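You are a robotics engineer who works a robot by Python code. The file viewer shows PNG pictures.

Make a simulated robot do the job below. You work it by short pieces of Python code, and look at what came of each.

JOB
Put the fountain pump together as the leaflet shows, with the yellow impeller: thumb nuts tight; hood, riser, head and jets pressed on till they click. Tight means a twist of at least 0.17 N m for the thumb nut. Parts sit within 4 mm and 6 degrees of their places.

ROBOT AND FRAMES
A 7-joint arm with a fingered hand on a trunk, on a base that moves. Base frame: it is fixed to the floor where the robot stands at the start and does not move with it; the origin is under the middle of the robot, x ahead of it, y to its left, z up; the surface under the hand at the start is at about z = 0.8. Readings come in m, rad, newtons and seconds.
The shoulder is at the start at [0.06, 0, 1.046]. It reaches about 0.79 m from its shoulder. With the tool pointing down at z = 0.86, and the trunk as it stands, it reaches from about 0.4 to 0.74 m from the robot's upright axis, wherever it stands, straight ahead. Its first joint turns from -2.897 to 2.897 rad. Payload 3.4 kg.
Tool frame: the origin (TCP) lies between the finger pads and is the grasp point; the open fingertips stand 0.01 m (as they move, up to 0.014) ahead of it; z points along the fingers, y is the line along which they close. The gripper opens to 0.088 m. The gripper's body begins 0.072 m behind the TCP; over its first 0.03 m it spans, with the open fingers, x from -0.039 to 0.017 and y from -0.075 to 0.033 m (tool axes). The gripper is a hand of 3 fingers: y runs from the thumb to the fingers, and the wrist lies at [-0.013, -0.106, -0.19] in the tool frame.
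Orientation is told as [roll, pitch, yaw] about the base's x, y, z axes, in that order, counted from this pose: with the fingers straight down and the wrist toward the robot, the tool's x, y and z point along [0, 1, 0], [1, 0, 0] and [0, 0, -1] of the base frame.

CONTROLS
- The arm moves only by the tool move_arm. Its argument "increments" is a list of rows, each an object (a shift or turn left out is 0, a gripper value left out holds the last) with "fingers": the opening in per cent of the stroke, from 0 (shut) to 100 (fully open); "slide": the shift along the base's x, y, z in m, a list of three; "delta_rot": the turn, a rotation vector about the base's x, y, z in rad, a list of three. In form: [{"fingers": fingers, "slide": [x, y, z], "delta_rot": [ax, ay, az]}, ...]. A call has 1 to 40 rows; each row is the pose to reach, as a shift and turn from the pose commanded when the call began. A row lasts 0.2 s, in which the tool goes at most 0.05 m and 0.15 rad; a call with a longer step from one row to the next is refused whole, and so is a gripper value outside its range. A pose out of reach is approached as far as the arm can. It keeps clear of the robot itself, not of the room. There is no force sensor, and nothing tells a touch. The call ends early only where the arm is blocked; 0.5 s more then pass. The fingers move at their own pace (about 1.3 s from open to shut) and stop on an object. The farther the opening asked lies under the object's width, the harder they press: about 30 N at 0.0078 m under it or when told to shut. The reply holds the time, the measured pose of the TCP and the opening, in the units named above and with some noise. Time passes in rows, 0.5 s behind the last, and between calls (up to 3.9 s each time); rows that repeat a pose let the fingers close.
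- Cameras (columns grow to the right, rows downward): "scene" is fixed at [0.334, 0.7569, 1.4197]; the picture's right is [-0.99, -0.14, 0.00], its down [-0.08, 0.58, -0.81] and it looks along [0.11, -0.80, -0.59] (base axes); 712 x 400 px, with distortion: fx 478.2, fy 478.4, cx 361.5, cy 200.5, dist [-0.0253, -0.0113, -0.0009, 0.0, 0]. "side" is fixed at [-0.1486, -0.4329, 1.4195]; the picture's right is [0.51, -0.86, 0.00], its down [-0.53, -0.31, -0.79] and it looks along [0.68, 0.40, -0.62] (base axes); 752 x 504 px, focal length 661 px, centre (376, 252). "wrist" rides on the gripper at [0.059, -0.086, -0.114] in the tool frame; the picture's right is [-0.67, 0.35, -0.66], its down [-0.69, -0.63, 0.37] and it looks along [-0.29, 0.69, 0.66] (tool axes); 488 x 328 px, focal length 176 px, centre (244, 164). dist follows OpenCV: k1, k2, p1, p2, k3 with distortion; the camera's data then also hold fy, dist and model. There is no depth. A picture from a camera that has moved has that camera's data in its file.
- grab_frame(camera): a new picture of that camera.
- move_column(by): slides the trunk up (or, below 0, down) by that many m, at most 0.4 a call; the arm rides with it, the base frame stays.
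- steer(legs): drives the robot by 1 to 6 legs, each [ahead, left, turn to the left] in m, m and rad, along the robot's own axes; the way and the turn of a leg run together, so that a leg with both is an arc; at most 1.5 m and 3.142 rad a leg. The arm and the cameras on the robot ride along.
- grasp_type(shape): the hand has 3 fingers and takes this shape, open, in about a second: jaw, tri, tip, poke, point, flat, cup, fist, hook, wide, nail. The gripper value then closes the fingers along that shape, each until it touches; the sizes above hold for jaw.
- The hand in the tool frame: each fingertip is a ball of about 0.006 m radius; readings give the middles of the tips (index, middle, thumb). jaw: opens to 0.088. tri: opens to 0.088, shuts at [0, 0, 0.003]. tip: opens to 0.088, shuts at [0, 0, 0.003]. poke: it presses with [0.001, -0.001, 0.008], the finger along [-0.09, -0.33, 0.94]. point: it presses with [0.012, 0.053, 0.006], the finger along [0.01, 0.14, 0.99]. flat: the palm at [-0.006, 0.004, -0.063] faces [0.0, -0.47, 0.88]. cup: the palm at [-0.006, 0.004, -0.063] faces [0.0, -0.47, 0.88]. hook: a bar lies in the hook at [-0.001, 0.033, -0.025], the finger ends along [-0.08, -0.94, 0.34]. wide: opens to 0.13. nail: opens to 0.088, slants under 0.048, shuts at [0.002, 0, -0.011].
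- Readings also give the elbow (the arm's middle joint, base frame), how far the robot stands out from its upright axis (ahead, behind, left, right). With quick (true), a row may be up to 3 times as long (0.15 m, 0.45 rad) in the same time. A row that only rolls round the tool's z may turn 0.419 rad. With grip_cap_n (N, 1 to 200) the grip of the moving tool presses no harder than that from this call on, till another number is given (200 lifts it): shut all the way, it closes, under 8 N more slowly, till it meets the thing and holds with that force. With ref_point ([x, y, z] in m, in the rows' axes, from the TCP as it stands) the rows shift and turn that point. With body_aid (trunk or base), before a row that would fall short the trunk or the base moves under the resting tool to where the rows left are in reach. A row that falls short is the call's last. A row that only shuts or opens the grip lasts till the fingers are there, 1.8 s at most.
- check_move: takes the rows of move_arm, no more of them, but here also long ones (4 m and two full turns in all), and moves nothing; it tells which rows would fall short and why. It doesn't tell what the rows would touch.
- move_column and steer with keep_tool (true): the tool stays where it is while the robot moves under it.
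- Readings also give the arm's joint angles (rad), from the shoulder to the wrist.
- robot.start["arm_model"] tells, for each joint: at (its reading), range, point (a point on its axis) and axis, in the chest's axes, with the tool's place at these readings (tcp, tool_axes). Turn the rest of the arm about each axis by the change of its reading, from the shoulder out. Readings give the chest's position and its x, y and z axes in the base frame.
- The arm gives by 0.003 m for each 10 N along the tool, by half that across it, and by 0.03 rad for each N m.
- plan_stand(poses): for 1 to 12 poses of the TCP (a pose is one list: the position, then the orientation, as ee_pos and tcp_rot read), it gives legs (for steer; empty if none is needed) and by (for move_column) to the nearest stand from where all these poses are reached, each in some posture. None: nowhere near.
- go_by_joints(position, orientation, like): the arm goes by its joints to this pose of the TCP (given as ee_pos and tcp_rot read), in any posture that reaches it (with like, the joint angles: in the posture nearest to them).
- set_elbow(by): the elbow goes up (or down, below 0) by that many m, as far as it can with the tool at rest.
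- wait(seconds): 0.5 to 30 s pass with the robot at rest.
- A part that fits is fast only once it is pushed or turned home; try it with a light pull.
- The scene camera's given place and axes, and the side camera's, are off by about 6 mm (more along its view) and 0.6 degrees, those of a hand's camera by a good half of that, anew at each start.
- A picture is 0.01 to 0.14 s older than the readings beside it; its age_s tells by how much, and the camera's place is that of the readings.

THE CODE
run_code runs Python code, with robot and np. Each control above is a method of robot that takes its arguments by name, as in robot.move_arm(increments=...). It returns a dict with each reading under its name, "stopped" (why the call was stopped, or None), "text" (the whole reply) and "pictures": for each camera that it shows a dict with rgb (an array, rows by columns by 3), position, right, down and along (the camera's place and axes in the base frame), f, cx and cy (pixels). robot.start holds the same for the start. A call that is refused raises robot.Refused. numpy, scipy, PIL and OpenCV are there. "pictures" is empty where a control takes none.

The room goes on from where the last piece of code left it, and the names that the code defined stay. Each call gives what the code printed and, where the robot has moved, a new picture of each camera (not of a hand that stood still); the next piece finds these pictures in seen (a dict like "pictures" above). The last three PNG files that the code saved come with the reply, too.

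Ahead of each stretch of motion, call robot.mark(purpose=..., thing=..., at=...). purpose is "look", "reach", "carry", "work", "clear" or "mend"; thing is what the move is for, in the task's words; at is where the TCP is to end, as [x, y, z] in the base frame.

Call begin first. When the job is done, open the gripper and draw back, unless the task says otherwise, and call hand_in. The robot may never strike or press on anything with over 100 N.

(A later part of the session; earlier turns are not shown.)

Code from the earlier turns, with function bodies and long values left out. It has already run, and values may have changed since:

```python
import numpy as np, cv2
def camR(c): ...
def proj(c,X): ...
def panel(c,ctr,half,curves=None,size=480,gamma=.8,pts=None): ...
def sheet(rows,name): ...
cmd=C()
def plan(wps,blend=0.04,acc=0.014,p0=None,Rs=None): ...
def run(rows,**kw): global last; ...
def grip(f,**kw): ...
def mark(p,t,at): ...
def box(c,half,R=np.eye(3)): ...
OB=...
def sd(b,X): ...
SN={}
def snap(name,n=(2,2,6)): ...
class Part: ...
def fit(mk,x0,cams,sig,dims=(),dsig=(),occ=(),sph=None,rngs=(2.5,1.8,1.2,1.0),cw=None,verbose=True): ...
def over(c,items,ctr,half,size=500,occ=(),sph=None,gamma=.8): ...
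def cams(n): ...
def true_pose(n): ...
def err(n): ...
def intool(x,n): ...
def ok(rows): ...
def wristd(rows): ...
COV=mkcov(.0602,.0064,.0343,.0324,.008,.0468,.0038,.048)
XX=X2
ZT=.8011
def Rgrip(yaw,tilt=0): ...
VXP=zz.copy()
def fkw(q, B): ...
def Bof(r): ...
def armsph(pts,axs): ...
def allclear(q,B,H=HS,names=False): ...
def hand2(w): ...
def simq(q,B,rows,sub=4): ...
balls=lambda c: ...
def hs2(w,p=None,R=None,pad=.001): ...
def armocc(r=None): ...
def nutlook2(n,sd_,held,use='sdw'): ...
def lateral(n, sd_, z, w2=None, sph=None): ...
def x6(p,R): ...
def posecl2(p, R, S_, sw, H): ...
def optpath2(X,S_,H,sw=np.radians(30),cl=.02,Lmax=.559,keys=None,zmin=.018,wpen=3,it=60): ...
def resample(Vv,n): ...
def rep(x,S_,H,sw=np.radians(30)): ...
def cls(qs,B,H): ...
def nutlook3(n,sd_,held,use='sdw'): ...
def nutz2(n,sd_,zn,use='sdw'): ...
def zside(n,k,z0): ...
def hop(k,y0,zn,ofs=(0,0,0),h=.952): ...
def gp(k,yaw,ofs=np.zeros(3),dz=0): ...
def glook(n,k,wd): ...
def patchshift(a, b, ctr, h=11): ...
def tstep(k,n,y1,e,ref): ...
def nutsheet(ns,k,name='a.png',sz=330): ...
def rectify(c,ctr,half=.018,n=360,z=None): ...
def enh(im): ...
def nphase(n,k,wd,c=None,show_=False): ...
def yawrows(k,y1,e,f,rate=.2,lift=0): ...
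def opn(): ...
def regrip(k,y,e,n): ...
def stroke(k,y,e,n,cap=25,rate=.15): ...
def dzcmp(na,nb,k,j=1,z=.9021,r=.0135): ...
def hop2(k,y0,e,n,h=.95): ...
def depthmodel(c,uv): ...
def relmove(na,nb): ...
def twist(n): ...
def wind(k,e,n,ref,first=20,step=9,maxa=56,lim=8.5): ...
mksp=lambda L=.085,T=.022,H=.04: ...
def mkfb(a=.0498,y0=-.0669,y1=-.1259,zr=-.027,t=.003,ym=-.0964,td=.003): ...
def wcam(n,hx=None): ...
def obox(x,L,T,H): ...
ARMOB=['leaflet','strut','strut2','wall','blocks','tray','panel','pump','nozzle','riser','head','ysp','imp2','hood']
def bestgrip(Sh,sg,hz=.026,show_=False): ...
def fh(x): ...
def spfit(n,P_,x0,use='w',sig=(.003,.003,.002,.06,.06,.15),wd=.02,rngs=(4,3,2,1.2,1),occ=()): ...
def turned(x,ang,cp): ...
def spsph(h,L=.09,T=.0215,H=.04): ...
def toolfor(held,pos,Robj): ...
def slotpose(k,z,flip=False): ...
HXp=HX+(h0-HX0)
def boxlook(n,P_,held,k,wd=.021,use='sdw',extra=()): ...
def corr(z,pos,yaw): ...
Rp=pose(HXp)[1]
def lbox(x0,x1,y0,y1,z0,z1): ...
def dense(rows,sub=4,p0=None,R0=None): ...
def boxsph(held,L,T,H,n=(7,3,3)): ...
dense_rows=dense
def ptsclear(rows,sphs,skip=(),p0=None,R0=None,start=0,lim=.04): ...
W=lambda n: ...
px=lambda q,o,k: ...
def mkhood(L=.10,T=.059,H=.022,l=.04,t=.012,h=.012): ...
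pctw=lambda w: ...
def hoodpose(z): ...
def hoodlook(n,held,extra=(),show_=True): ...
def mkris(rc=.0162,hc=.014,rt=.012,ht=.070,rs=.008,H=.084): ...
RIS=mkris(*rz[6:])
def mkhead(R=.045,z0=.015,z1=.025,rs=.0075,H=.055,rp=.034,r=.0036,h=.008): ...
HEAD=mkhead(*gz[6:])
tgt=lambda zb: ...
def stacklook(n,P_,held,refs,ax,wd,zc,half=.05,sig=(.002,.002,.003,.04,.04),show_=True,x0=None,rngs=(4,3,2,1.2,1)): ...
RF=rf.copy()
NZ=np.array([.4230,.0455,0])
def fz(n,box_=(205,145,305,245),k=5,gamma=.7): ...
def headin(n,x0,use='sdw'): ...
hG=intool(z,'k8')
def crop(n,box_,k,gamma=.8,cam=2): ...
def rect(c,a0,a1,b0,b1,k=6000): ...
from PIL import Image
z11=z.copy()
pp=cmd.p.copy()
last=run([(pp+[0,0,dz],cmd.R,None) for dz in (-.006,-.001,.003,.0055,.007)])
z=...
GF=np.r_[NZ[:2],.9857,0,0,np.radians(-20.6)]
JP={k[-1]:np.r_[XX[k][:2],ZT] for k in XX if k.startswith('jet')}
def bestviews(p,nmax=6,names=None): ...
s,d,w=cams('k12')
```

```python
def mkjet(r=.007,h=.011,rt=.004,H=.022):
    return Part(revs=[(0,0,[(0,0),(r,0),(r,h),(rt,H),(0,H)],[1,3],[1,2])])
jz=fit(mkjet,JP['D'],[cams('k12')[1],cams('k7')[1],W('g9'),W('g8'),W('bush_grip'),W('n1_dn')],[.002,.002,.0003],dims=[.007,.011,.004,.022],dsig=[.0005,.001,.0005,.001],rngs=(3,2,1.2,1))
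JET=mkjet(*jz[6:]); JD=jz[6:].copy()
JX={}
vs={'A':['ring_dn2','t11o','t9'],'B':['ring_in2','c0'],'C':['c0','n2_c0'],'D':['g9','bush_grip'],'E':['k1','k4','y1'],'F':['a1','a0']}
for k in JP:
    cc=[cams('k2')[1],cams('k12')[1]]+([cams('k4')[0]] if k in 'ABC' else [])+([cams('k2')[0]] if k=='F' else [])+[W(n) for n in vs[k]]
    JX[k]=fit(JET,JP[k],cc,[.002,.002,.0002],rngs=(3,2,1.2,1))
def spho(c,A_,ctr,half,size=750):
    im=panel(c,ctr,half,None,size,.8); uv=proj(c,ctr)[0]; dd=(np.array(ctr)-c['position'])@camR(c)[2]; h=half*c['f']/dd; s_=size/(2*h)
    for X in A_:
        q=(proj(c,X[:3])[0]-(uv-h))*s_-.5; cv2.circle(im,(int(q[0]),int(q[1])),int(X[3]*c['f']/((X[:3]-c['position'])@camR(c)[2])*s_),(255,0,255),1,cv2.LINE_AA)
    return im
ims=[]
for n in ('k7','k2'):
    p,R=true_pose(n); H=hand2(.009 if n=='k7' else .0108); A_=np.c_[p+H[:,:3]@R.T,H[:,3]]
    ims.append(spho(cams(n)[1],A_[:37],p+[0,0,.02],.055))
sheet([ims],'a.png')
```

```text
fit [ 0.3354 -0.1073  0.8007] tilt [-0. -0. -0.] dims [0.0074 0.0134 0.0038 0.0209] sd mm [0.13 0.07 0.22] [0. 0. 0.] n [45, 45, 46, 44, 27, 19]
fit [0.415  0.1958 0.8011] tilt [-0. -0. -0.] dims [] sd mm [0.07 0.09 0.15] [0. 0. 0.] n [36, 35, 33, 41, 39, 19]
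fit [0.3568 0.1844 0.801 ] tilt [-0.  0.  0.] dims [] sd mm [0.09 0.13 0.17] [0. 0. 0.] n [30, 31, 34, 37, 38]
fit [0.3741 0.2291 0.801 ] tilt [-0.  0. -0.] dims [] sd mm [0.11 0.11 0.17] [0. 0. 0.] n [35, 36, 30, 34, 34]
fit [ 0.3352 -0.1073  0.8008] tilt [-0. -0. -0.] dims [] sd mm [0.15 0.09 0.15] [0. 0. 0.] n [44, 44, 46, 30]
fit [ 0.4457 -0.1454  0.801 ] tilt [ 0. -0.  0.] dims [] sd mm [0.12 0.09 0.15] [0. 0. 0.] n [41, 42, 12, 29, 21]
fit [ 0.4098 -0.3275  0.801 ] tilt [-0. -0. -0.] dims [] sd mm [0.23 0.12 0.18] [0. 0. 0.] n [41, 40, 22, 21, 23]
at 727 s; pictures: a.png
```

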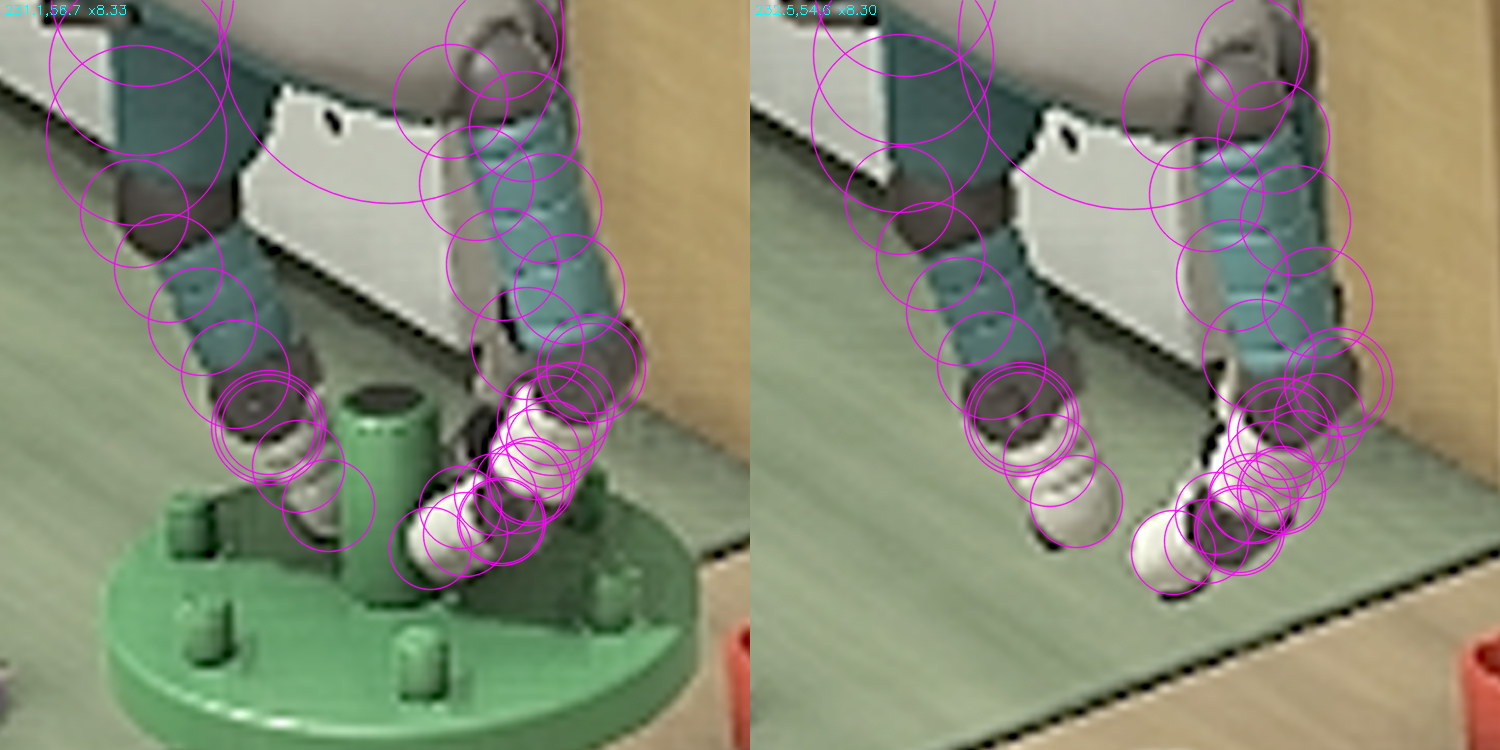

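```python
sheet([[over(c,[(JET,JX[k])],JP[k]+[0,0,.011],.02,size=375) for c,k in ((cams('k12')[1],'D'),(W('g9'),'D'),(W('g8'),'D'),(W('ring_dn2'),'A'))]],'a.png')
def capd(X,c,r,z0,z1):
    dr=np.linalg.norm(X[:,:2]-c,axis=1)-r; dz=np.maximum(z0-X[:,2],X[:,2]-z1)
    return np.hypot(np.maximum(dr,0),np.maximum(dz,0))+np.minimum(np.maximum(dr,dz),0)-X[:,3]
def jetd(X,c,z0): return np.minimum(np.minimum(capd(X,c,.0073,z0,z0+.013),capd(X,c,.0058,z0,z0+.0175)),capd(X,c,.0042,z0,z0+.0215))
HJ=np.array([-.0025,.002,.0115])
def nb(delta,w,sink=0.):
    R=Rgrip(delta,0); p=np.array([.0345,0,-sink])-R@HJ; H=hand2(w); X=np.c_[p+H[:,:3]@R.T,H[:,3]]
    o=[capd(X,np.zeros(2),.0073,0,.030).min()]
    for sg in (-1,1):
        c=.0345*np.array([.5,sg*.866]); o+=[capd(X,c,.0033,0,.0097).min(),jetd(X,c,0).min()]
    return (np.array(o)*1e3).round(1)
print('delta: stem, peg-, jet-, peg+, jet+   (closed | open .022)')
for dl in range(-140,141,10): print(dl,nb(dl,.009,.001),nb(dl,.022,.001))
```

```text
delta: stem, peg-, jet-, peg+, jet+   (closed | open .022)
-140 [-1.9  4.6 -2.2 21.1 17.1] [-0.4  0.9 -4.2 24.5 20.5]
-130 [ 3.4  5.5 -1.4 22.8 18.8] [ 5.3  1.4 -3.7 25.2 21.2]
-120 [ 8.8  7.2  1.7 22.5 17.7] [ 9.9  3.4 -1.4 22.1 18.1]
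-110 [12.5  5.5 -1.4 19.4 14.5] [12.5  1.3 -3.8 18.9 14.5]
-100 [14.   4.9 -2.2 16.3 11.3] [15.1  1.3 -3.9 15.5 10.5]
-90 [15.5  5.8 -0.2 13.4  8.3] [17.8  3.3 -1.6 11.8  6.5]
-80 [17.1  7.8  3.  10.8  5.4] [20.5  6.6  2.   8.5  2.6]
-70 [18.8 10.5  6.3  8.9  3. ] [21.2 10.6  6.1  6.  -0.8]
-60 [16.6 13.8  9.5  7.7  1.5] [17.3 14.   9.9  4.4 -2.9]
-50 [13.3 16.5 12.5  7.4  1.2] [13.2 16.5 12.5  4.1 -3.1]
-40 [ 9.5 18.  14.   8.2  2.2] [ 9.  19.1 15.1  5.3 -1.3]
-30 [ 5.4 19.5 15.5  9.8  4.2] [ 4.6 21.8 17.8  7.7  1.9]
-20 [ 1.5 21.1 17.1 12.2  6.9] [-0.1 24.5 20.5 10.7  5.8]
-10 [-1.8 22.8 18.8 14.9  9.9] [-4.4 25.2 21.2 14.   9.7]
0 [-4.  22.5 17.7 17.6 13. ] [-7.6 22.1 18.1 17.1 13.1]
10 [-4.3 19.4 14.5 19.6 15.6] [-7.7 18.9 14.5 20.3 16.3]
20 [-2.4 16.3 11.3 20.2 16.2] [-4.6 15.5 10.5 23.4 19.4]
30 [ 0.8 13.4  8.3 18.5 14.5] [-0.3 11.8  6.5 20.9 16.9]
40 [ 4.6 10.8  5.4 17.  13. ] [ 4.   8.5  2.6 18.2 14.2]
50 [ 8.3  8.9  3.  15.5 11.5] [ 8.2  6.  -0.8 15.5 11.5]
60 [11.7  7.7  1.5 12.8  8.5] [12.5  4.4 -2.9 13.   8.9]
70 [15.1  7.4  1.2  9.6  5.3] [16.3  4.1 -3.1  9.6  5.1]
80 [16.2  8.2  2.2  6.9  2.4] [19.4  5.3 -1.3  5.7  1. ]
90 [14.5  9.8  4.2  5.1 -0.5] [16.9  7.7  1.9  2.5 -2.4]
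100 [13.  12.2  6.9  4.6 -2.2] [14.2 10.7  5.8  0.9 -4.2]
110 [11.5 14.9  9.9  5.5 -1.4] [11.5 14.   9.7  1.4 -3.7]
120 [ 8.5 17.6 13.   7.2  1.7] [ 8.9 17.1 13.1  3.4 -1.4]
130 [ 3.6 19.6 15.6  5.5 -1.4] [ 5.1 20.3 16.3  1.3 -3.8]
140 [-1.7 20.2 16.2  4.9 -2.2] [-0.2 23.4 19.4  1.3 -3.9]
at 727 s; pictures: a.png
```

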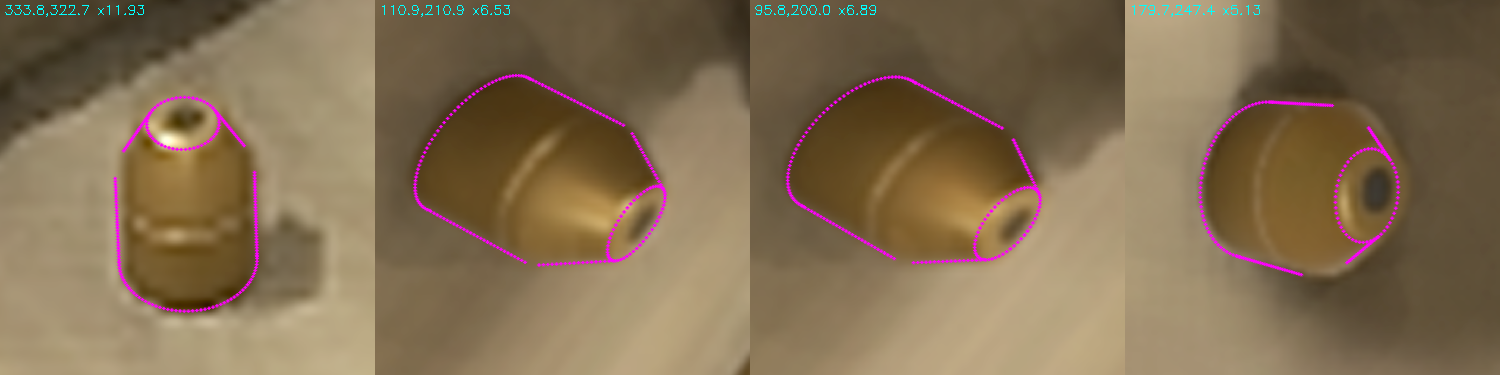

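```python
ZD=.9857+.0245
OB['head']=box(NZ+[0,0,1.016],np.array([.043,.043,.025]),Rp); 
if 'head' not in ARMOB: ARMOB.append('head')
OB['board']=lbox(-.0713,.0713,-.139,.0765,.80,.8222)
for k in ('board','hhandle','nut0','nut1','nut2','nut3','fbox'):
    if k not in ARMOB: ARMOB.append(k)
for k in JX: OB['jet'+k]=box(JX[k][:3]*[1,1,0]+[0,0,ZT+.011],np.array([.0065,.0065,.011]))
PHI={i:((-20.6+60*i+180)%360-180) for i in range(6)}
peg=lambda i,z=ZD: NZ+.0345*np.array([np.cos(np.radians(PHI[i])),np.sin(np.radians(PHI[i])),0])+[0,0,z]
HJ=np.array([-.0022,.0015,.012])
B=Bof(last); q0=np.array(last['joint angles'])
for k in 'DEFABC':
    print('jet',k)
    for yaw in range(-110,71,20):
        R=Rgrip(yaw,0); p=JP[k]-R@HJ
        side=-1 if k in 'DEF' else 1
        rows=plan([dict(p=cmd.p+[0,0,.06]),dict(p=np.r_[p[:2]*.7+cmd.p[:2]*.3+[-.02,0],1.07],R=Rgrip((yaw*2-72)/3,0)),dict(p=p+[0,0,.1],R=R),dict(p=p)])
        wd=wristd(rows)
        if wd[0]<.235 or wd[1]>.56: print('  ',yaw,'wrist',wd); continue
        qs=simq(q0,B,rows,2); c=allclear(qs[-1],B,hand2(.028),True)[0]
        pc_=ptsclear(rows[-2:],hand2(.028),skip=('jet'+k,),p0=rows[-3][0],R0=R,lim=.02); pc_.pop('table')
        print('  ',yaw,qs[-1].round(2),'minj6',np.abs(qs[:,5]).min().round(2),{a:float(b[0]) for a,b in c.items() if b[0]<.025},{a:b[0] for a,b in pc_.items() if a.startswith('jet')})
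```

```text
jet D
   -110 [-0.65  1.22 -1.13  1.96  0.67  0.67  1.22] minj6 0.67 {'nozzle': 0.023, 'hood': 0.001, 'riser': 0.006, 'head': -0.033, 'board': 0.001, 'hhandle': 0.011, 'nut1': 0.015, 'fbox': 0.007} {}
   -90 [-0.62  1.03 -1.03  2.12  0.62  0.31  0.91] minj6 0.31 {'pump': 0.024, 'nozzle': 0.006, 'hood': 0.003, 'head': -0.01, 'board': 0.002, 'hhandle': 0.023, 'fbox': 0.008} {}
   -70 [-0.4   0.77 -0.82  2.24  0.48 -0.04  0.58] minj6 0.02 {'pump': 0.024, 'nozzle': 0.005, 'hood': 0.008, 'board': 0.005, 'nut3': 0.01, 'fbox': 0.013} {}
   -50 [ 0.05  0.57 -0.47  2.31  0.16 -0.28  0.33] minj6 0.01 {'hood': 0.017, 'board': 0.012, 'nut3': 0.015, 'fbox': 0.023} {}
   -30 [-2.67 -0.52 -3.32  2.32 -0.39 -0.36  0.33] minj6 0.06 {'board': 0.02} {}
   -10 [-2.1  -0.56 -2.86  2.25  2.21  0.29 -2.83] minj6 0.18 {'board': 0.016} {}
   10 [-1.94 -0.64 -2.76  2.13  1.31  0.35 -2.34] minj6 0.35 {'hood': 0.016, 'board': 0.007, 'fbox': 0.015} {}
   30 [-2.02 -0.7  -2.86  1.97  0.91  0.6  -2.22] minj6 0.6 {'hood': 0.01, 'board': 0.001, 'fbox': 0.008} {}
   50 [-2.07 -0.78 -2.89  1.79  0.65  0.83 -2.25] minj6 0.61 {'hood': 0.007, 'board': -0.002, 'fbox': 0.004} {}
   70 [-2.12 -0.87 -2.88  1.62  0.43  1.04 -2.34] minj6 0.6 {'hood': 0.008, 'board': -0.001, 'fbox': 0.005} {}
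jet E
   -110 [-0.35  1.43 -1.17  1.33  0.65  0.97  1.34] minj6 0.97 {'hood': 0.022, 'riser': -0.0, 'head': -0.046, 'board': 0.011} {}
   -90 [-0.4   1.29 -1.07  1.55  0.65  0.62  0.98] minj6 0.62 {'hood': 0.017, 'riser': 0.007, 'head': -0.036, 'board': 0.003, 'hhandle': 0.023, 'fbox': 0.022} {}
   -70 [-0.31  1.07 -0.89  1.71  0.66  0.29  0.52] minj6 0.29 {'hood': 0.012, 'riser': 0.022, 'head': -0.016, 'board': 0.003, 'hhandle': 0.022, 'nut1': 0.014, 'fbox': 0.017} {}
   -50 [ 0.07  0.82 -0.47  1.81  0.67  0.01 -0.1 ] minj6 0.01 {'pump': 0.024, 'nozzle': 0.022, 'hood': 0.015, 'board': 0.009, 'nut1': 0.01, 'fbox': 0.02} {}
   -30 [ 0.79  0.77  0.28  1.83  0.95 -0.14 -1.11] minj6 0.04 {'hood': 0.024, 'board': 0.018} {}
   -10 [ 0.38  0.8  -0.31  1.76  1.67  0.44 -1.9 ] minj6 0.44 {} {}
   10 [ 0.31  0.93 -0.52  1.63  1.55  0.8  -1.97] minj6 0.58 {} {}
   30 [-1.78 -1.24 -2.18  1.43 -0.41  0.65 -1.16] minj6 0.57 {'board': 0.02} {}
   50 [-1.92 -1.29 -2.26  1.17 -0.24  0.96 -1.57] minj6 0.58 {'board': 0.012} {}
   70 [-2.09 -1.39 -2.32  0.83 -0.22  1.31 -1.87] minj6 0.58 {'hood': 0.024, 'board': 0.002, 'fbox': 0.022} {}
jet F
   -110 [ 0.23  1.5  -1.13  0.88  0.62  0.93  1.16] minj6 0.93 {} {}
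   -90 [ 0.18  1.35 -0.98  1.16  0.66  0.59  0.7 ] minj6 0.59 {} {}
   -70 [ 0.31  1.16 -0.72  1.31  0.75  0.33  0.09] minj6 0.33 {} {}
   -50 [ 0.59  1.02 -0.37  1.35  0.96  0.25 -0.69] minj6 0.25 {} {}
   -30 [ 0.7   1.05 -0.33  1.28  1.23  0.46 -1.29] minj6 0.46 {} {}
   -10 [ 0.74  1.16 -0.42  1.09  1.29  0.78 -1.56] minj6 0.61 {} {}
   10 [ 0.81  1.35 -0.5   0.75  1.26  1.1  -1.68] minj6 0.59 {'blocks': 0.015} {}
   30 wrist (np.float64(0.384), np.float64(0.594))
   50 wrist (np.float64(0.381), np.float64(0.63))
   70 wrist (np.float64(0.379), np.float64(0.662))
jet A
   -110 [-1.16  1.49 -1.26  1.42  0.79  1.41  1.84] minj6 1.0 {'board': 0.022} {}
   -90 [-1.29  1.43 -1.23  1.61  0.74  1.13  1.57] minj6 1.0 {'board': 0.021} {}
   -70 [-1.38  1.32 -1.18  1.8   0.71  0.82  1.28] minj6 0.82 {'board': 0.023} {'jetC': 0.0189}
   -50 [-1.39  1.16 -1.09  1.98  0.7   0.48  0.95] minj6 0.48 {} {'jetC': 0.0114}
   -30 [-1.24  0.89 -0.9   2.12  0.65  0.11  0.55] minj6 0.11 {} {'jetC': 0.0089}
   -10 [-0.79  0.63 -0.49  2.21  0.43 -0.19  0.19] minj6 0.05 {} {'jetC': 0.0135}
   10 [ 0.22  0.59  0.41  2.23  0.49 -0.34 -0.64] minj6 0.05 {'nut2': 0.023} {'jetB': 0.0166}
   30 [-2.6  -0.7  -2.5   2.18  0.1  -0.17 -0.76] minj6 0.04 {'pump': 0.015, 'nut2': 0.007} {'jetB': 0.019}
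   50 [-2.46 -0.8  -2.41  2.07  0.65  0.1  -1.73] minj6 0.1 {'pump': 0.008, 'nozzle': 0.022, 'head': -0.007, 'nut2': -0.003} {}
   70 [-2.57 -0.81 -2.55  1.92  0.54  0.43 -1.87] minj6 0.43 {'pump': 0.008, 'nozzle': 0.013, 'riser': -0.003, 'head': -0.041, 'nut2': -0.003} {}
jet B
   -110 [-1.36  1.45 -1.26  1.74  0.83  1.32  1.77] minj6 1.0 {'board': 0.023} {'jetC': 0.0065}
   -90 [-1.48  1.38 -1.23  1.9   0.78  1.05  1.52] minj6 1.0 {'pump': 0.023, 'board': 0.014} {'jetC': 0.0066}
   -70 [-1.56  1.26 -1.18  2.06  0.76  0.74  1.25] minj6 0.74 {'pump': 0.022, 'board': 0.01} {'jetC': 0.0133}
   -50 [-1.56  1.08 -1.1   2.22  0.74  0.38  0.94] minj6 0.38 {'pump': 0.021, 'board': 0.011} {}
   -30 [-1.37  0.79 -0.91  2.35  0.64 -0.01  0.59] minj6 0.01 {'board': 0.013} {'jetA': 0.0178}
   -10 [-0.95  0.55 -0.6   2.44  0.29 -0.3   0.38] minj6 0.0 {'board': 0.022} {'jetA': 0.0118}
   10 [ 0.44  0.54  0.6   2.46  0.42 -0.47 -0.62] minj6 0.08 {} {'jetA': 0.0133, 'jetC': 0.0197}
   30 [-3.09 -0.47 -3.05  2.42  2.45  0.41 -2.92] minj6 0.25 {} {'jetC': 0.01, 'jetA': 0.0123}
   50 [-2.73 -0.54 -2.78  2.31  1.72  0.35 -2.67] minj6 0.35 {'nut2': 0.022} {'jetC': 0.004, 'jetA': 0.0169}
   70 [-2.68 -0.62 -2.76  2.17  1.05  0.49 -2.35] minj6 0.49 {'pump': 0.015, 'nozzle': 0.023, 'head': 0.0, 'nut2': 0.006} {'jetC': 0.0043}
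jet C
   -110 [-1.34  1.49 -1.28  1.55  0.84  1.44  1.87] minj6 1.0 {} {'jetB': 0.0048}
   -90 [-1.46  1.43 -1.25  1.71  0.78  1.18  1.62] minj6 1.0 {} {'jetB': 0.0026, 'jetA': 0.0195}
   -70 [-1.56  1.34 -1.2   1.89  0.75  0.88  1.35] minj6 0.88 {} {'jetA': 0.0097, 'jetB': 0.0097}
   -50 [-1.6   1.18 -1.13  2.06  0.74  0.54  1.04] minj6 0.54 {} {'jetA': 0.0053}
   -30 [-1.49  0.93 -0.98  2.2   0.7   0.16  0.67] minj6 0.16 {} {'jetA': 0.0058}
   -10 [-1.12  0.64 -0.66  2.31  0.47 -0.18  0.34] minj6 0.03 {} {'jetA': 0.0082}
   10 [-0.49  0.5  -0.16  2.35  0.14 -0.34  0.06] minj6 0.06 {} {'jetA': 0.0182}
   30 [-2.33 -0.91 -2.13  2.33  0.74 -0.45 -1.54] minj6 0.04 {} {'jetB': 0.0189}
   50 [-2.67 -0.64 -2.56  2.24  1.94  0.18 -2.84] minj6 0.11 {} {'jetB': 0.0115}
   70 [-2.69 -0.69 -2.61  2.1   0.93  0.36 -2.15] minj6 0.36 {'head': 0.005, 'nut2': 0.023} {'jetB': 0.0063}
at 727 s; pictures: none, as the robot has not moved
```

```python
def headclear(rows,w,filled=(),held=False,p0=None,R0=None,skip=None):
    H=hand2(w)
    if held: H=np.vstack([H,[[HJ[0],HJ[1],HJ[2]-.004,.0073]]])
    best=(1,None)
    for j,(p,R) in enumerate(dense_rows(rows,4,p0,R0)):
        X=np.c_[p+H[:,:3]@R.T,H[:,3]]
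        o={'stem':capd(X,NZ[:2],.0073,ZD,ZD+.030).min(),'disc':capd(X,NZ[:2],.045,ZD-.0095,ZD).min(),'riser':capd(X,NZ[:2],.0165,.914,1.0).min()}
        for i in range(6):
            if i!=skip: o['P%d'%i]=(jetd(X,peg(i)[:2],ZD) if i in filled else capd(X,peg(i)[:2],.0033,ZD,ZD+.0097)).min()
        k=min(o,key=o.get)
        if o[k]<best[0]: best=(round(float(o[k]),4),k,j//4)
    return best
def armcheck(rows,w=.028,q=None):
    B=Bof(last); qs=simq(last['joint angles'] if q is None else q,B,rows,2); res={}
    for j,q_ in enumerate(qs):
        p,R,pts,axs=fkw(q_,B); A=armsph(pts,axs)
        for k in ARMOB:
            dd=(sd(OB[k],A[:,:3])-A[:,3]).min()
            if dd<.04 and (k not in res or dd<res[k][0]): res[k]=(round(float(dd),3),j)
    return qs[-1].round(2),'minj6',np.abs(qs[:,5]).min().round(2),res
def reachjet(k,yaw,wps0,p0=None):
    R=Rgrip(yaw,0); pg=JP[k]-R@HJ
    return plan(wps0+[dict(p=pg+[0,0,.085],R=R,b=.04,f=pctw(.028)),dict(p=pg+[0,0,.024],R=R,v=.02)],p0=p0),pg,R
for k in JX: JP[k]=np.r_[JX[k][:2],ZT]
rows,pg,RJ=reachjet('A',-70,[dict(p=cmd.p+[0,0,.04],b=.015,v=.03),dict(p=[.415,.17,1.055],b=.05,f=pctw(.028))])
rows=[(cmd.p,cmd.R,pctw(.021))]+rows
print(len(rows),ok(rows),wristd(rows)); print(headclear(rows[1:],.021), headclear(rows[3:],.028,p0=rows[2][0],R0=rows[2][1]))
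print(ptsclear(rows,hand2(.028),skip=('head','riser'))); print(armcheck(rows+[(pg,RJ,None)]))
```

```text
14 True (np.float64(0.401), np.float64(0.423))
(-0.0, 'stem', 0) (0.0161, 'stem', 0)
{'jetA': (0.0085, 13, 0), 'jetC': (0.0255, 13, 24), 'table': (0.0268, 13, 0), 'board': (0.0346, 13, 15), 'pump': (0.0349, 11, 19), 'nut2': (0.0354, 10, 19)}
(array([-1.38,  1.32, -1.18,  1.8 ,  0.71,  0.82,  1.29]), 'minj6', np.float64(0.82), {})
at 727 s; pictures: scene, wrist, side
```

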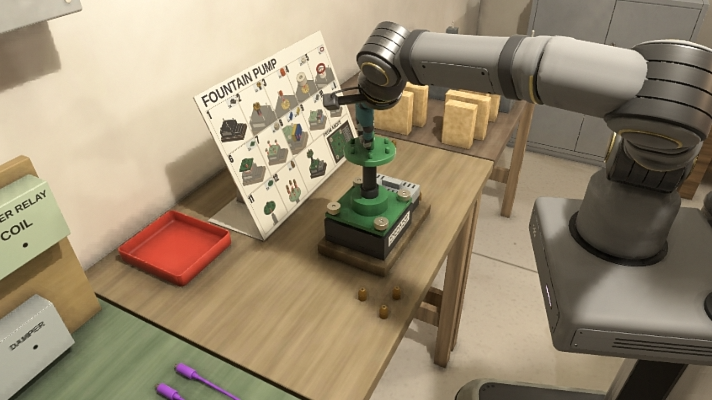

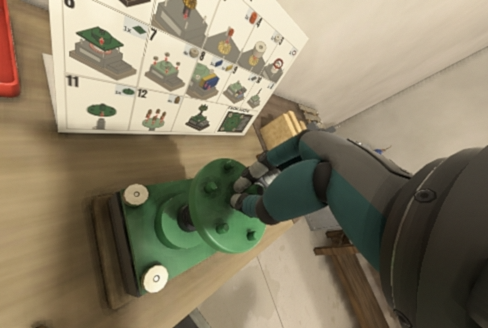

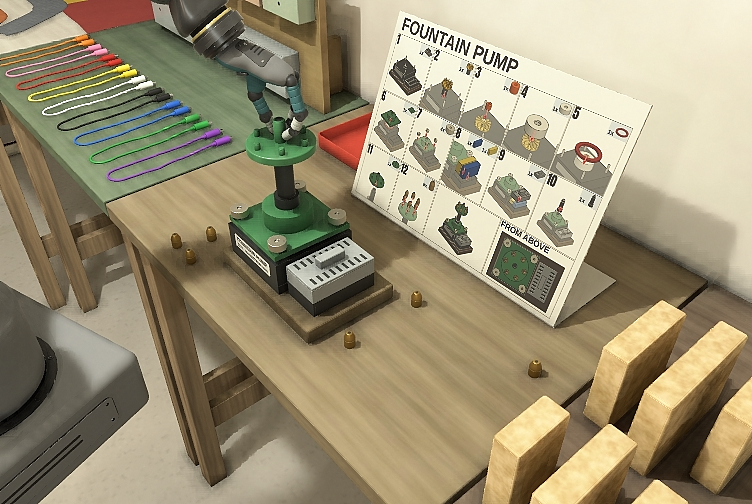

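```python
pr=cmd.p+cmd.R@[-.002,.0015,0]
rows,pg,RJ=reachjet('A',-70,[dict(p=pr+[0,0,.042],b=.012,v=.03),dict(p=[.415,.17,1.055],b=.05,f=pctw(.028))],p0=pr)
rows=[(pr,cmd.R,pctw(.024))]+rows
print(headclear(rows[1:],.024,p0=pr)); assert ok(rows)
mark('reach','jet',pg)
last=run(rows)
def jetin(n,x0,wd,use='w',sig=(.002,.002,.0006),show_=True,occ=()):
    s,d,w=snap(n); print('err',(err(n)*1e3).round(1)); cc=[c for c,j in zip((s,d,w),'sdw') if j in use]
    p,R=true_pose(n); H=hand2(wd)[:-4].copy(); sph=np.c_[p+H[:,:3]@R.T,H[:,3]]
    x=fit(JET,x0,cc,list(sig),sph=sph,occ=occ,rngs=(4,3,2,1.2,1)); h=intool(x,n); print('in tool',(h[0]*1e3).round(1),'prior',(intool(np.r_[x0,0,0,0][:6],n)[0]*1e3).round(1))
    if show_: sheet([[over(c,[(JET,x)],x[:3]+[0,0,.012],.03,size=500,sph=sph) for c in (s,d,w)]],'a.png')
    return x
x=jetin('jA0',JP['A'],.028)
s,d,w=cams('jA0'); GF=fit(HEAD,GF,[s,d],[.002,.002,.002,.02,.02,.04],occ=[(RIS,RF)],sph=armocc(),rngs=(2,1.2,1))
```

```text
(0.0032, 'stem', 0)
t 730.4 ee [0.4176, 0.1983, 0.8372] err mm [1.1 0.3 0.1] rot err [-0.001 -0.001 -0.001] w 0.0271 stopped None
   q [-1.391, 1.279, -1.222, 1.817, 0.682, 0.853, 1.265] elbow [0.0865, 0.3524, 1.1411] chest z 1.0769 tips [[0.0048, 0.0203, 0.0036], [-0.0098, 0.0199, 0.003], [-0.0001, -0.0196, 0.0021]]
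err [0.8 0.2 0.8]
fit [0.4151 0.1948 0.8012] tilt [ 0. -0.  0.] dims [] sd mm [0.22 0.48 0.56] [0. 0. 0.] n [37]
in tool [-3.4  2.2 36.7] prior [-3.1  1.3 36.8]
fit [0.4232 0.0451 0.986 ] tilt [  0.2  -1.  -21.4] dims [] sd mm [0.18 0.18 0.09] [0.2 0.2 0.4] n [242, 319]
at 730 s; pictures: scene, wrist, side, a.png
```

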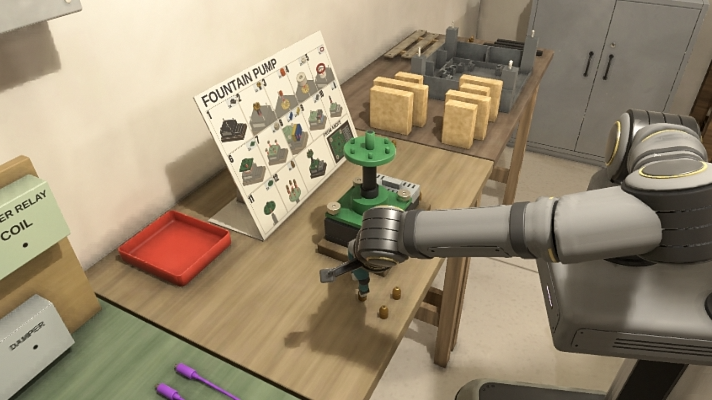

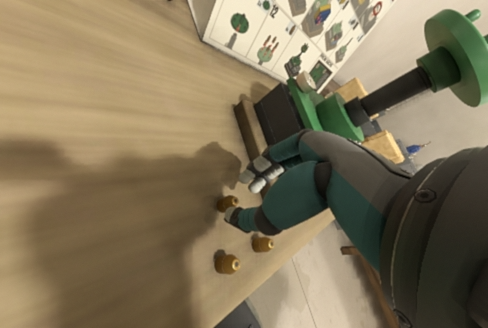

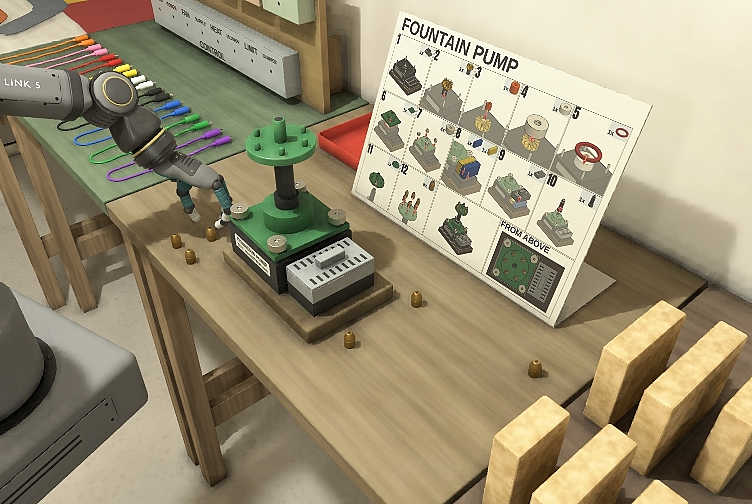

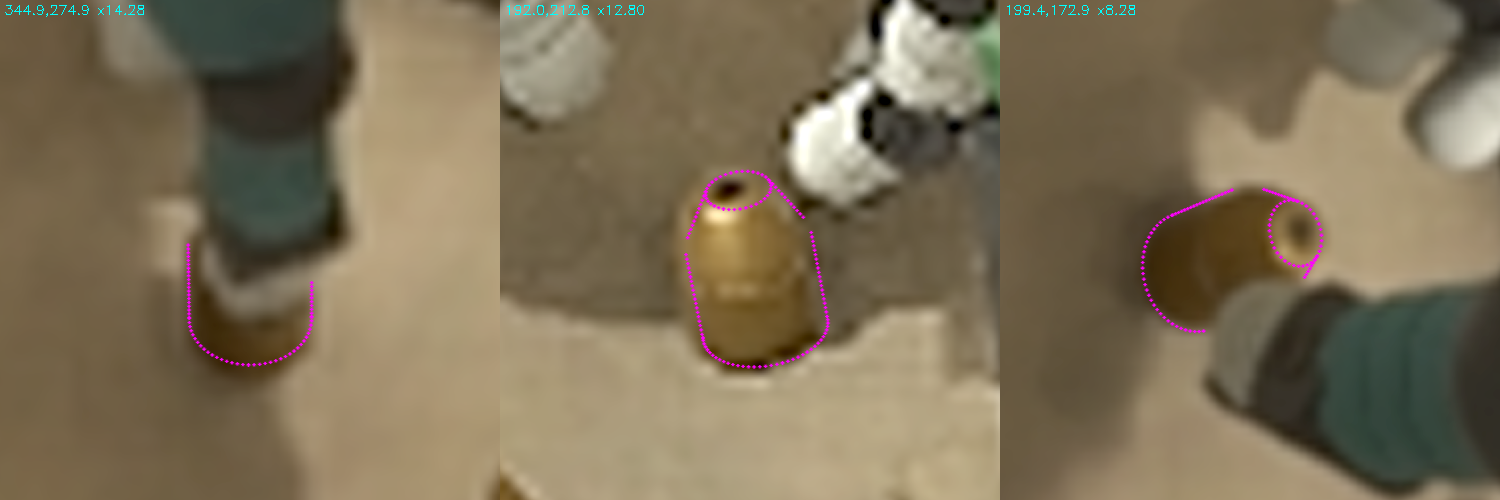

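```python
def pickjet(k,n0,x):
    global last
    h=(intool(x,n0)[0]+intool(np.r_[JP[k],0,0,0],n0)[0])/2
    last=run(plan([dict(p=cmd.p+cmd.R@(h-[-.0022,.0015,.0123]),v=.012,f=pctw(.023))]))
    print('TCP height',round(last['ee_pos'][2]-ZT,4))
    assert .0097<last['ee_pos'][2]-ZT<.0142
    last=grip(pctw(.0048),grip_cap_n=14)
pickjet('A','jA0',x)
x=jetin('jA1',JP['A'],.009,use='sdw',sig=(.002,.002,.0006,.05,.05))
print(intool(x,'jA1'))
s,d,w=cams('jA0')
Image.fromarray(np.hstack([over(w,[(HEAD,GF),(RIS,RF)],NZ+[0,0,.99],.06,size=600),fz('jA1',k=6)])).save('b.png')
```

```text
t 731.4 ee [0.4159, 0.1977, 0.8122] err mm [ 0.3  0.4 -0.5] rot err [-0.001 -0.001 -0.001] w 0.0234 stopped None
   q [-1.372, 1.318, -1.169, 1.805, 0.707, 0.812, 1.286] elbow [0.0891, 0.3525, 1.1309] chest z 1.0769 tips [[0.0051, 0.0166, 0.0038], [-0.009, 0.0168, 0.0031], [-0.0003, -0.018, 0.0018]]
TCP height 0.0111
t 732.8 ee [0.4159, 0.1976, 0.8123] err mm [ 0.3  0.3 -0.4] rot err [-0.001 -0.001  0.001] w 0.0086 stopped None
   q [-1.372, 1.318, -1.169, 1.806, 0.707, 0.812, 1.286] elbow [0.0891, 0.3525, 1.1309] chest z 1.0769 tips [[0.0049, 0.0062, 0.003], [-0.009, 0.0098, 0.0027], [0.0001, -0.0096, 0.0017]]
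err [-0.4  0.3 -0.6]
fit [0.416  0.1948 0.8009] tilt [ 0.2 -0.5  0. ] dims [] sd mm [0.54 0.7  0.35] [2.2 1.8 0. ] n [5, 20, 12]
in tool [-0.3  2.9 11.2] prior [-0.9  1.6 10.9]
(array([-0.0003,  0.0029,  0.0112]), array([[ 0.9405,  0.3398, -0.007 ],
       [ 0.3398, -0.9405,  0.0016],
       [-0.006 , -0.0039, -1.    ]]))
at 733 s; pictures: scene, wrist, side, a.png, b.png
```

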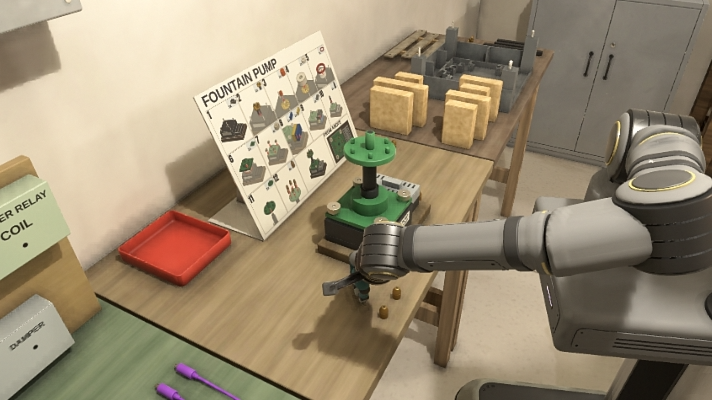

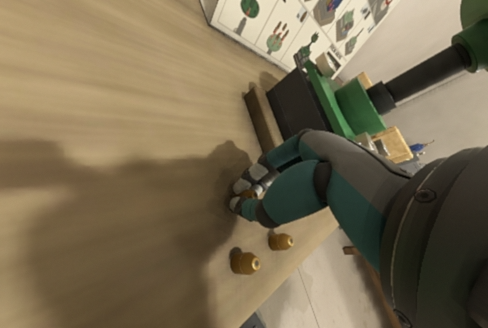

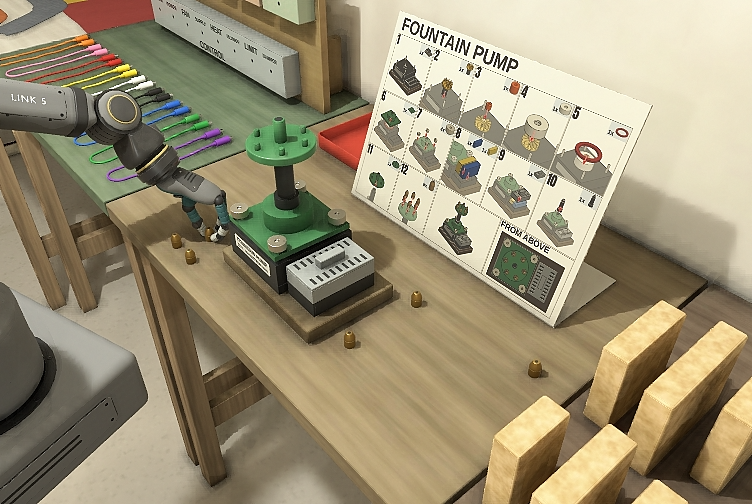

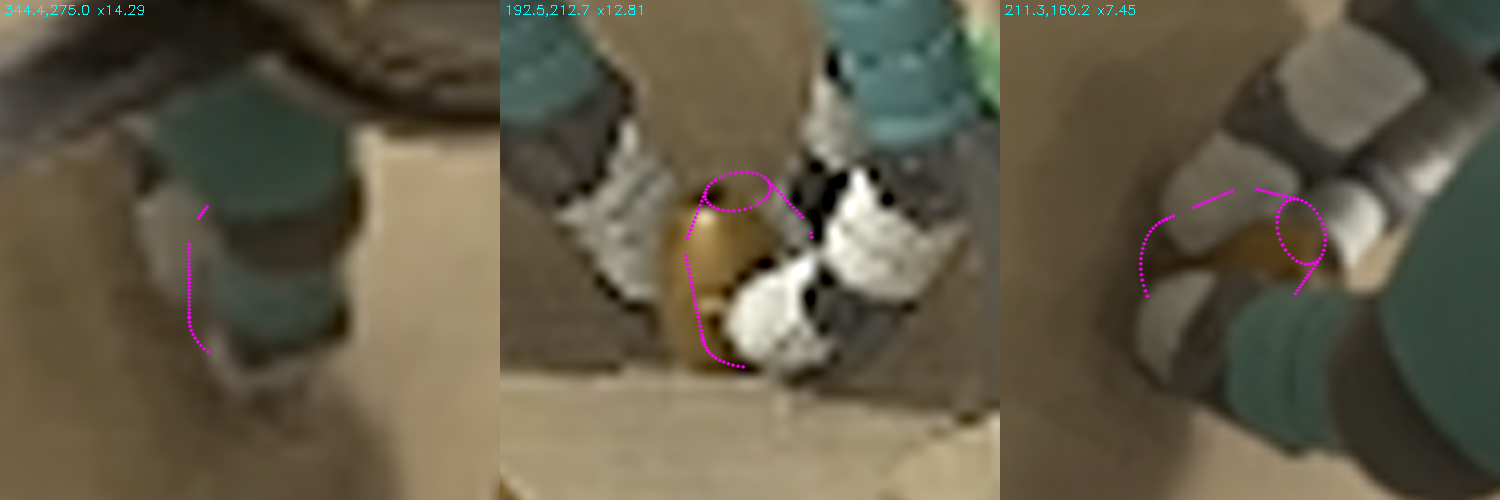

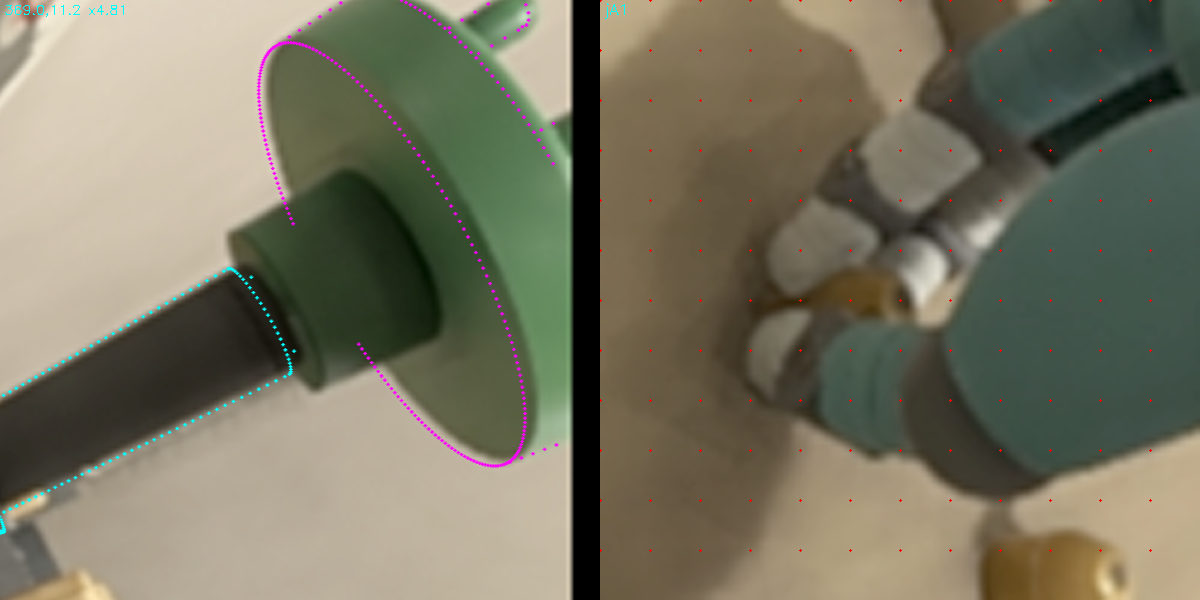

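```python
last=robot.wait(seconds=1.0); print(last['t'],last['gripper_width'],last['fingertips'])
s,d,w=snap('jA2',n=(4,6,6))
ims=[]
for n in ('jA1','jA2'):
    s,d,w=cams(n); p,R=true_pose(n)
    ims.append([panel(c,JP['A']+[0,0,.012],.022,size=500,gamma=.6) for c in (s,d,w)])
sheet(ims,'a.png')
```

```text
733.8 0.006 [[0.0049, 0.0062, 0.003], [-0.009, 0.0088, 0.003], [0.0002, -0.0116, 0.002]]
at 734 s; pictures: scene, wrist, side, a.png
```

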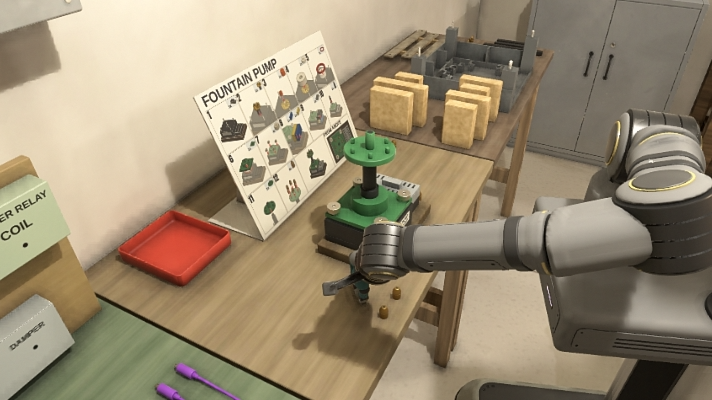

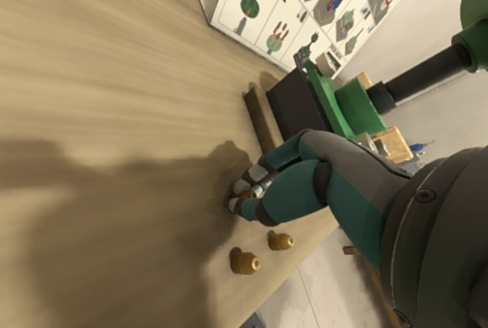

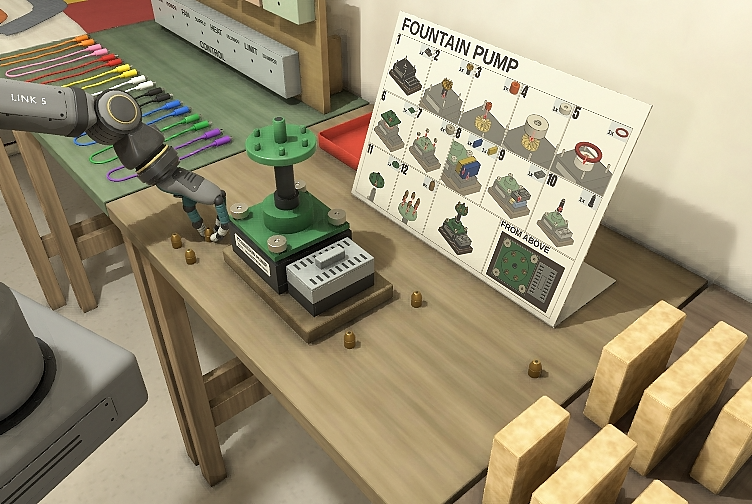

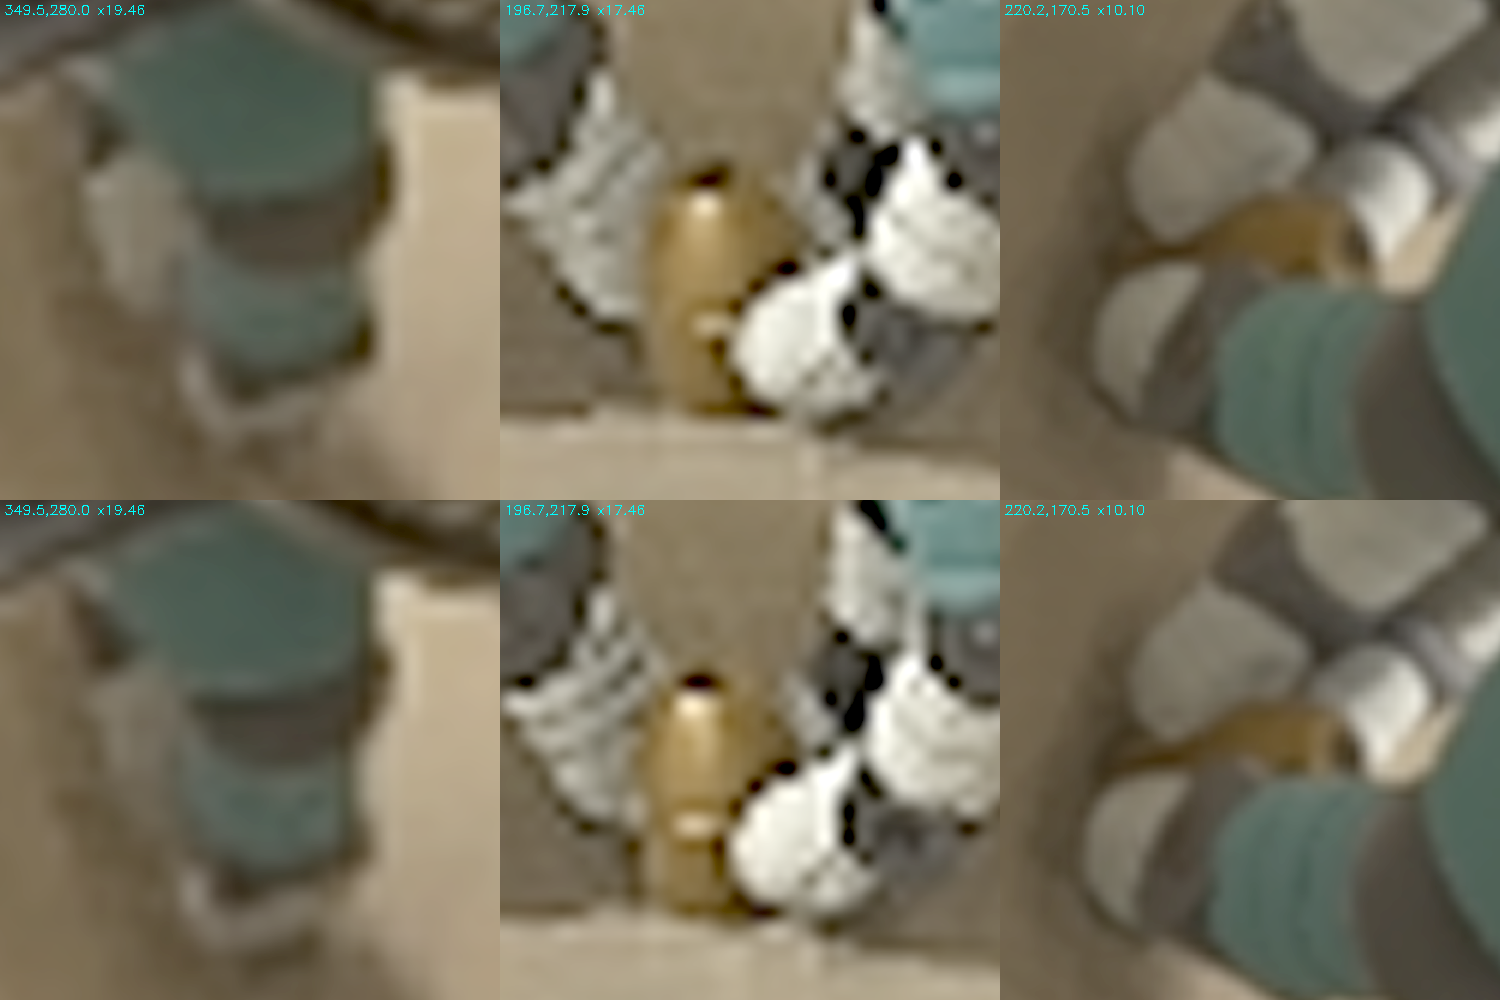

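```python
mark('carry','jet',peg(2)+[0,0,.012])
rows=plan([dict(p=cmd.p+[0,0,.015],v=.008,f=0)])
last=run(rows,grip_cap_n=7)
s,d,w=snap('jA3',n=(4,6,6))
sheet([[panel(c,JP['A']+[0,0,.027],.022,size=500,gamma=.6) for c in (s,d,w)]],'a.png')
```

```text
t 735.1 ee [0.4157, 0.1967, 0.8274] err mm [ 0.1 -0.6 -0.3] rot err [ 0.    -0.003  0.001] w 0.0079 stopped None
   q [-1.391, 1.299, -1.211, 1.819, 0.705, 0.84, 1.262] elbow [0.0842, 0.3542, 1.1355] chest z 1.0744 tips [[0.0049, 0.0062, 0.003], [-0.009, 0.0088, 0.003], [0.0002, -0.0116, 0.002]]
at 735 s; pictures: scene, wrist, side, a.png
```

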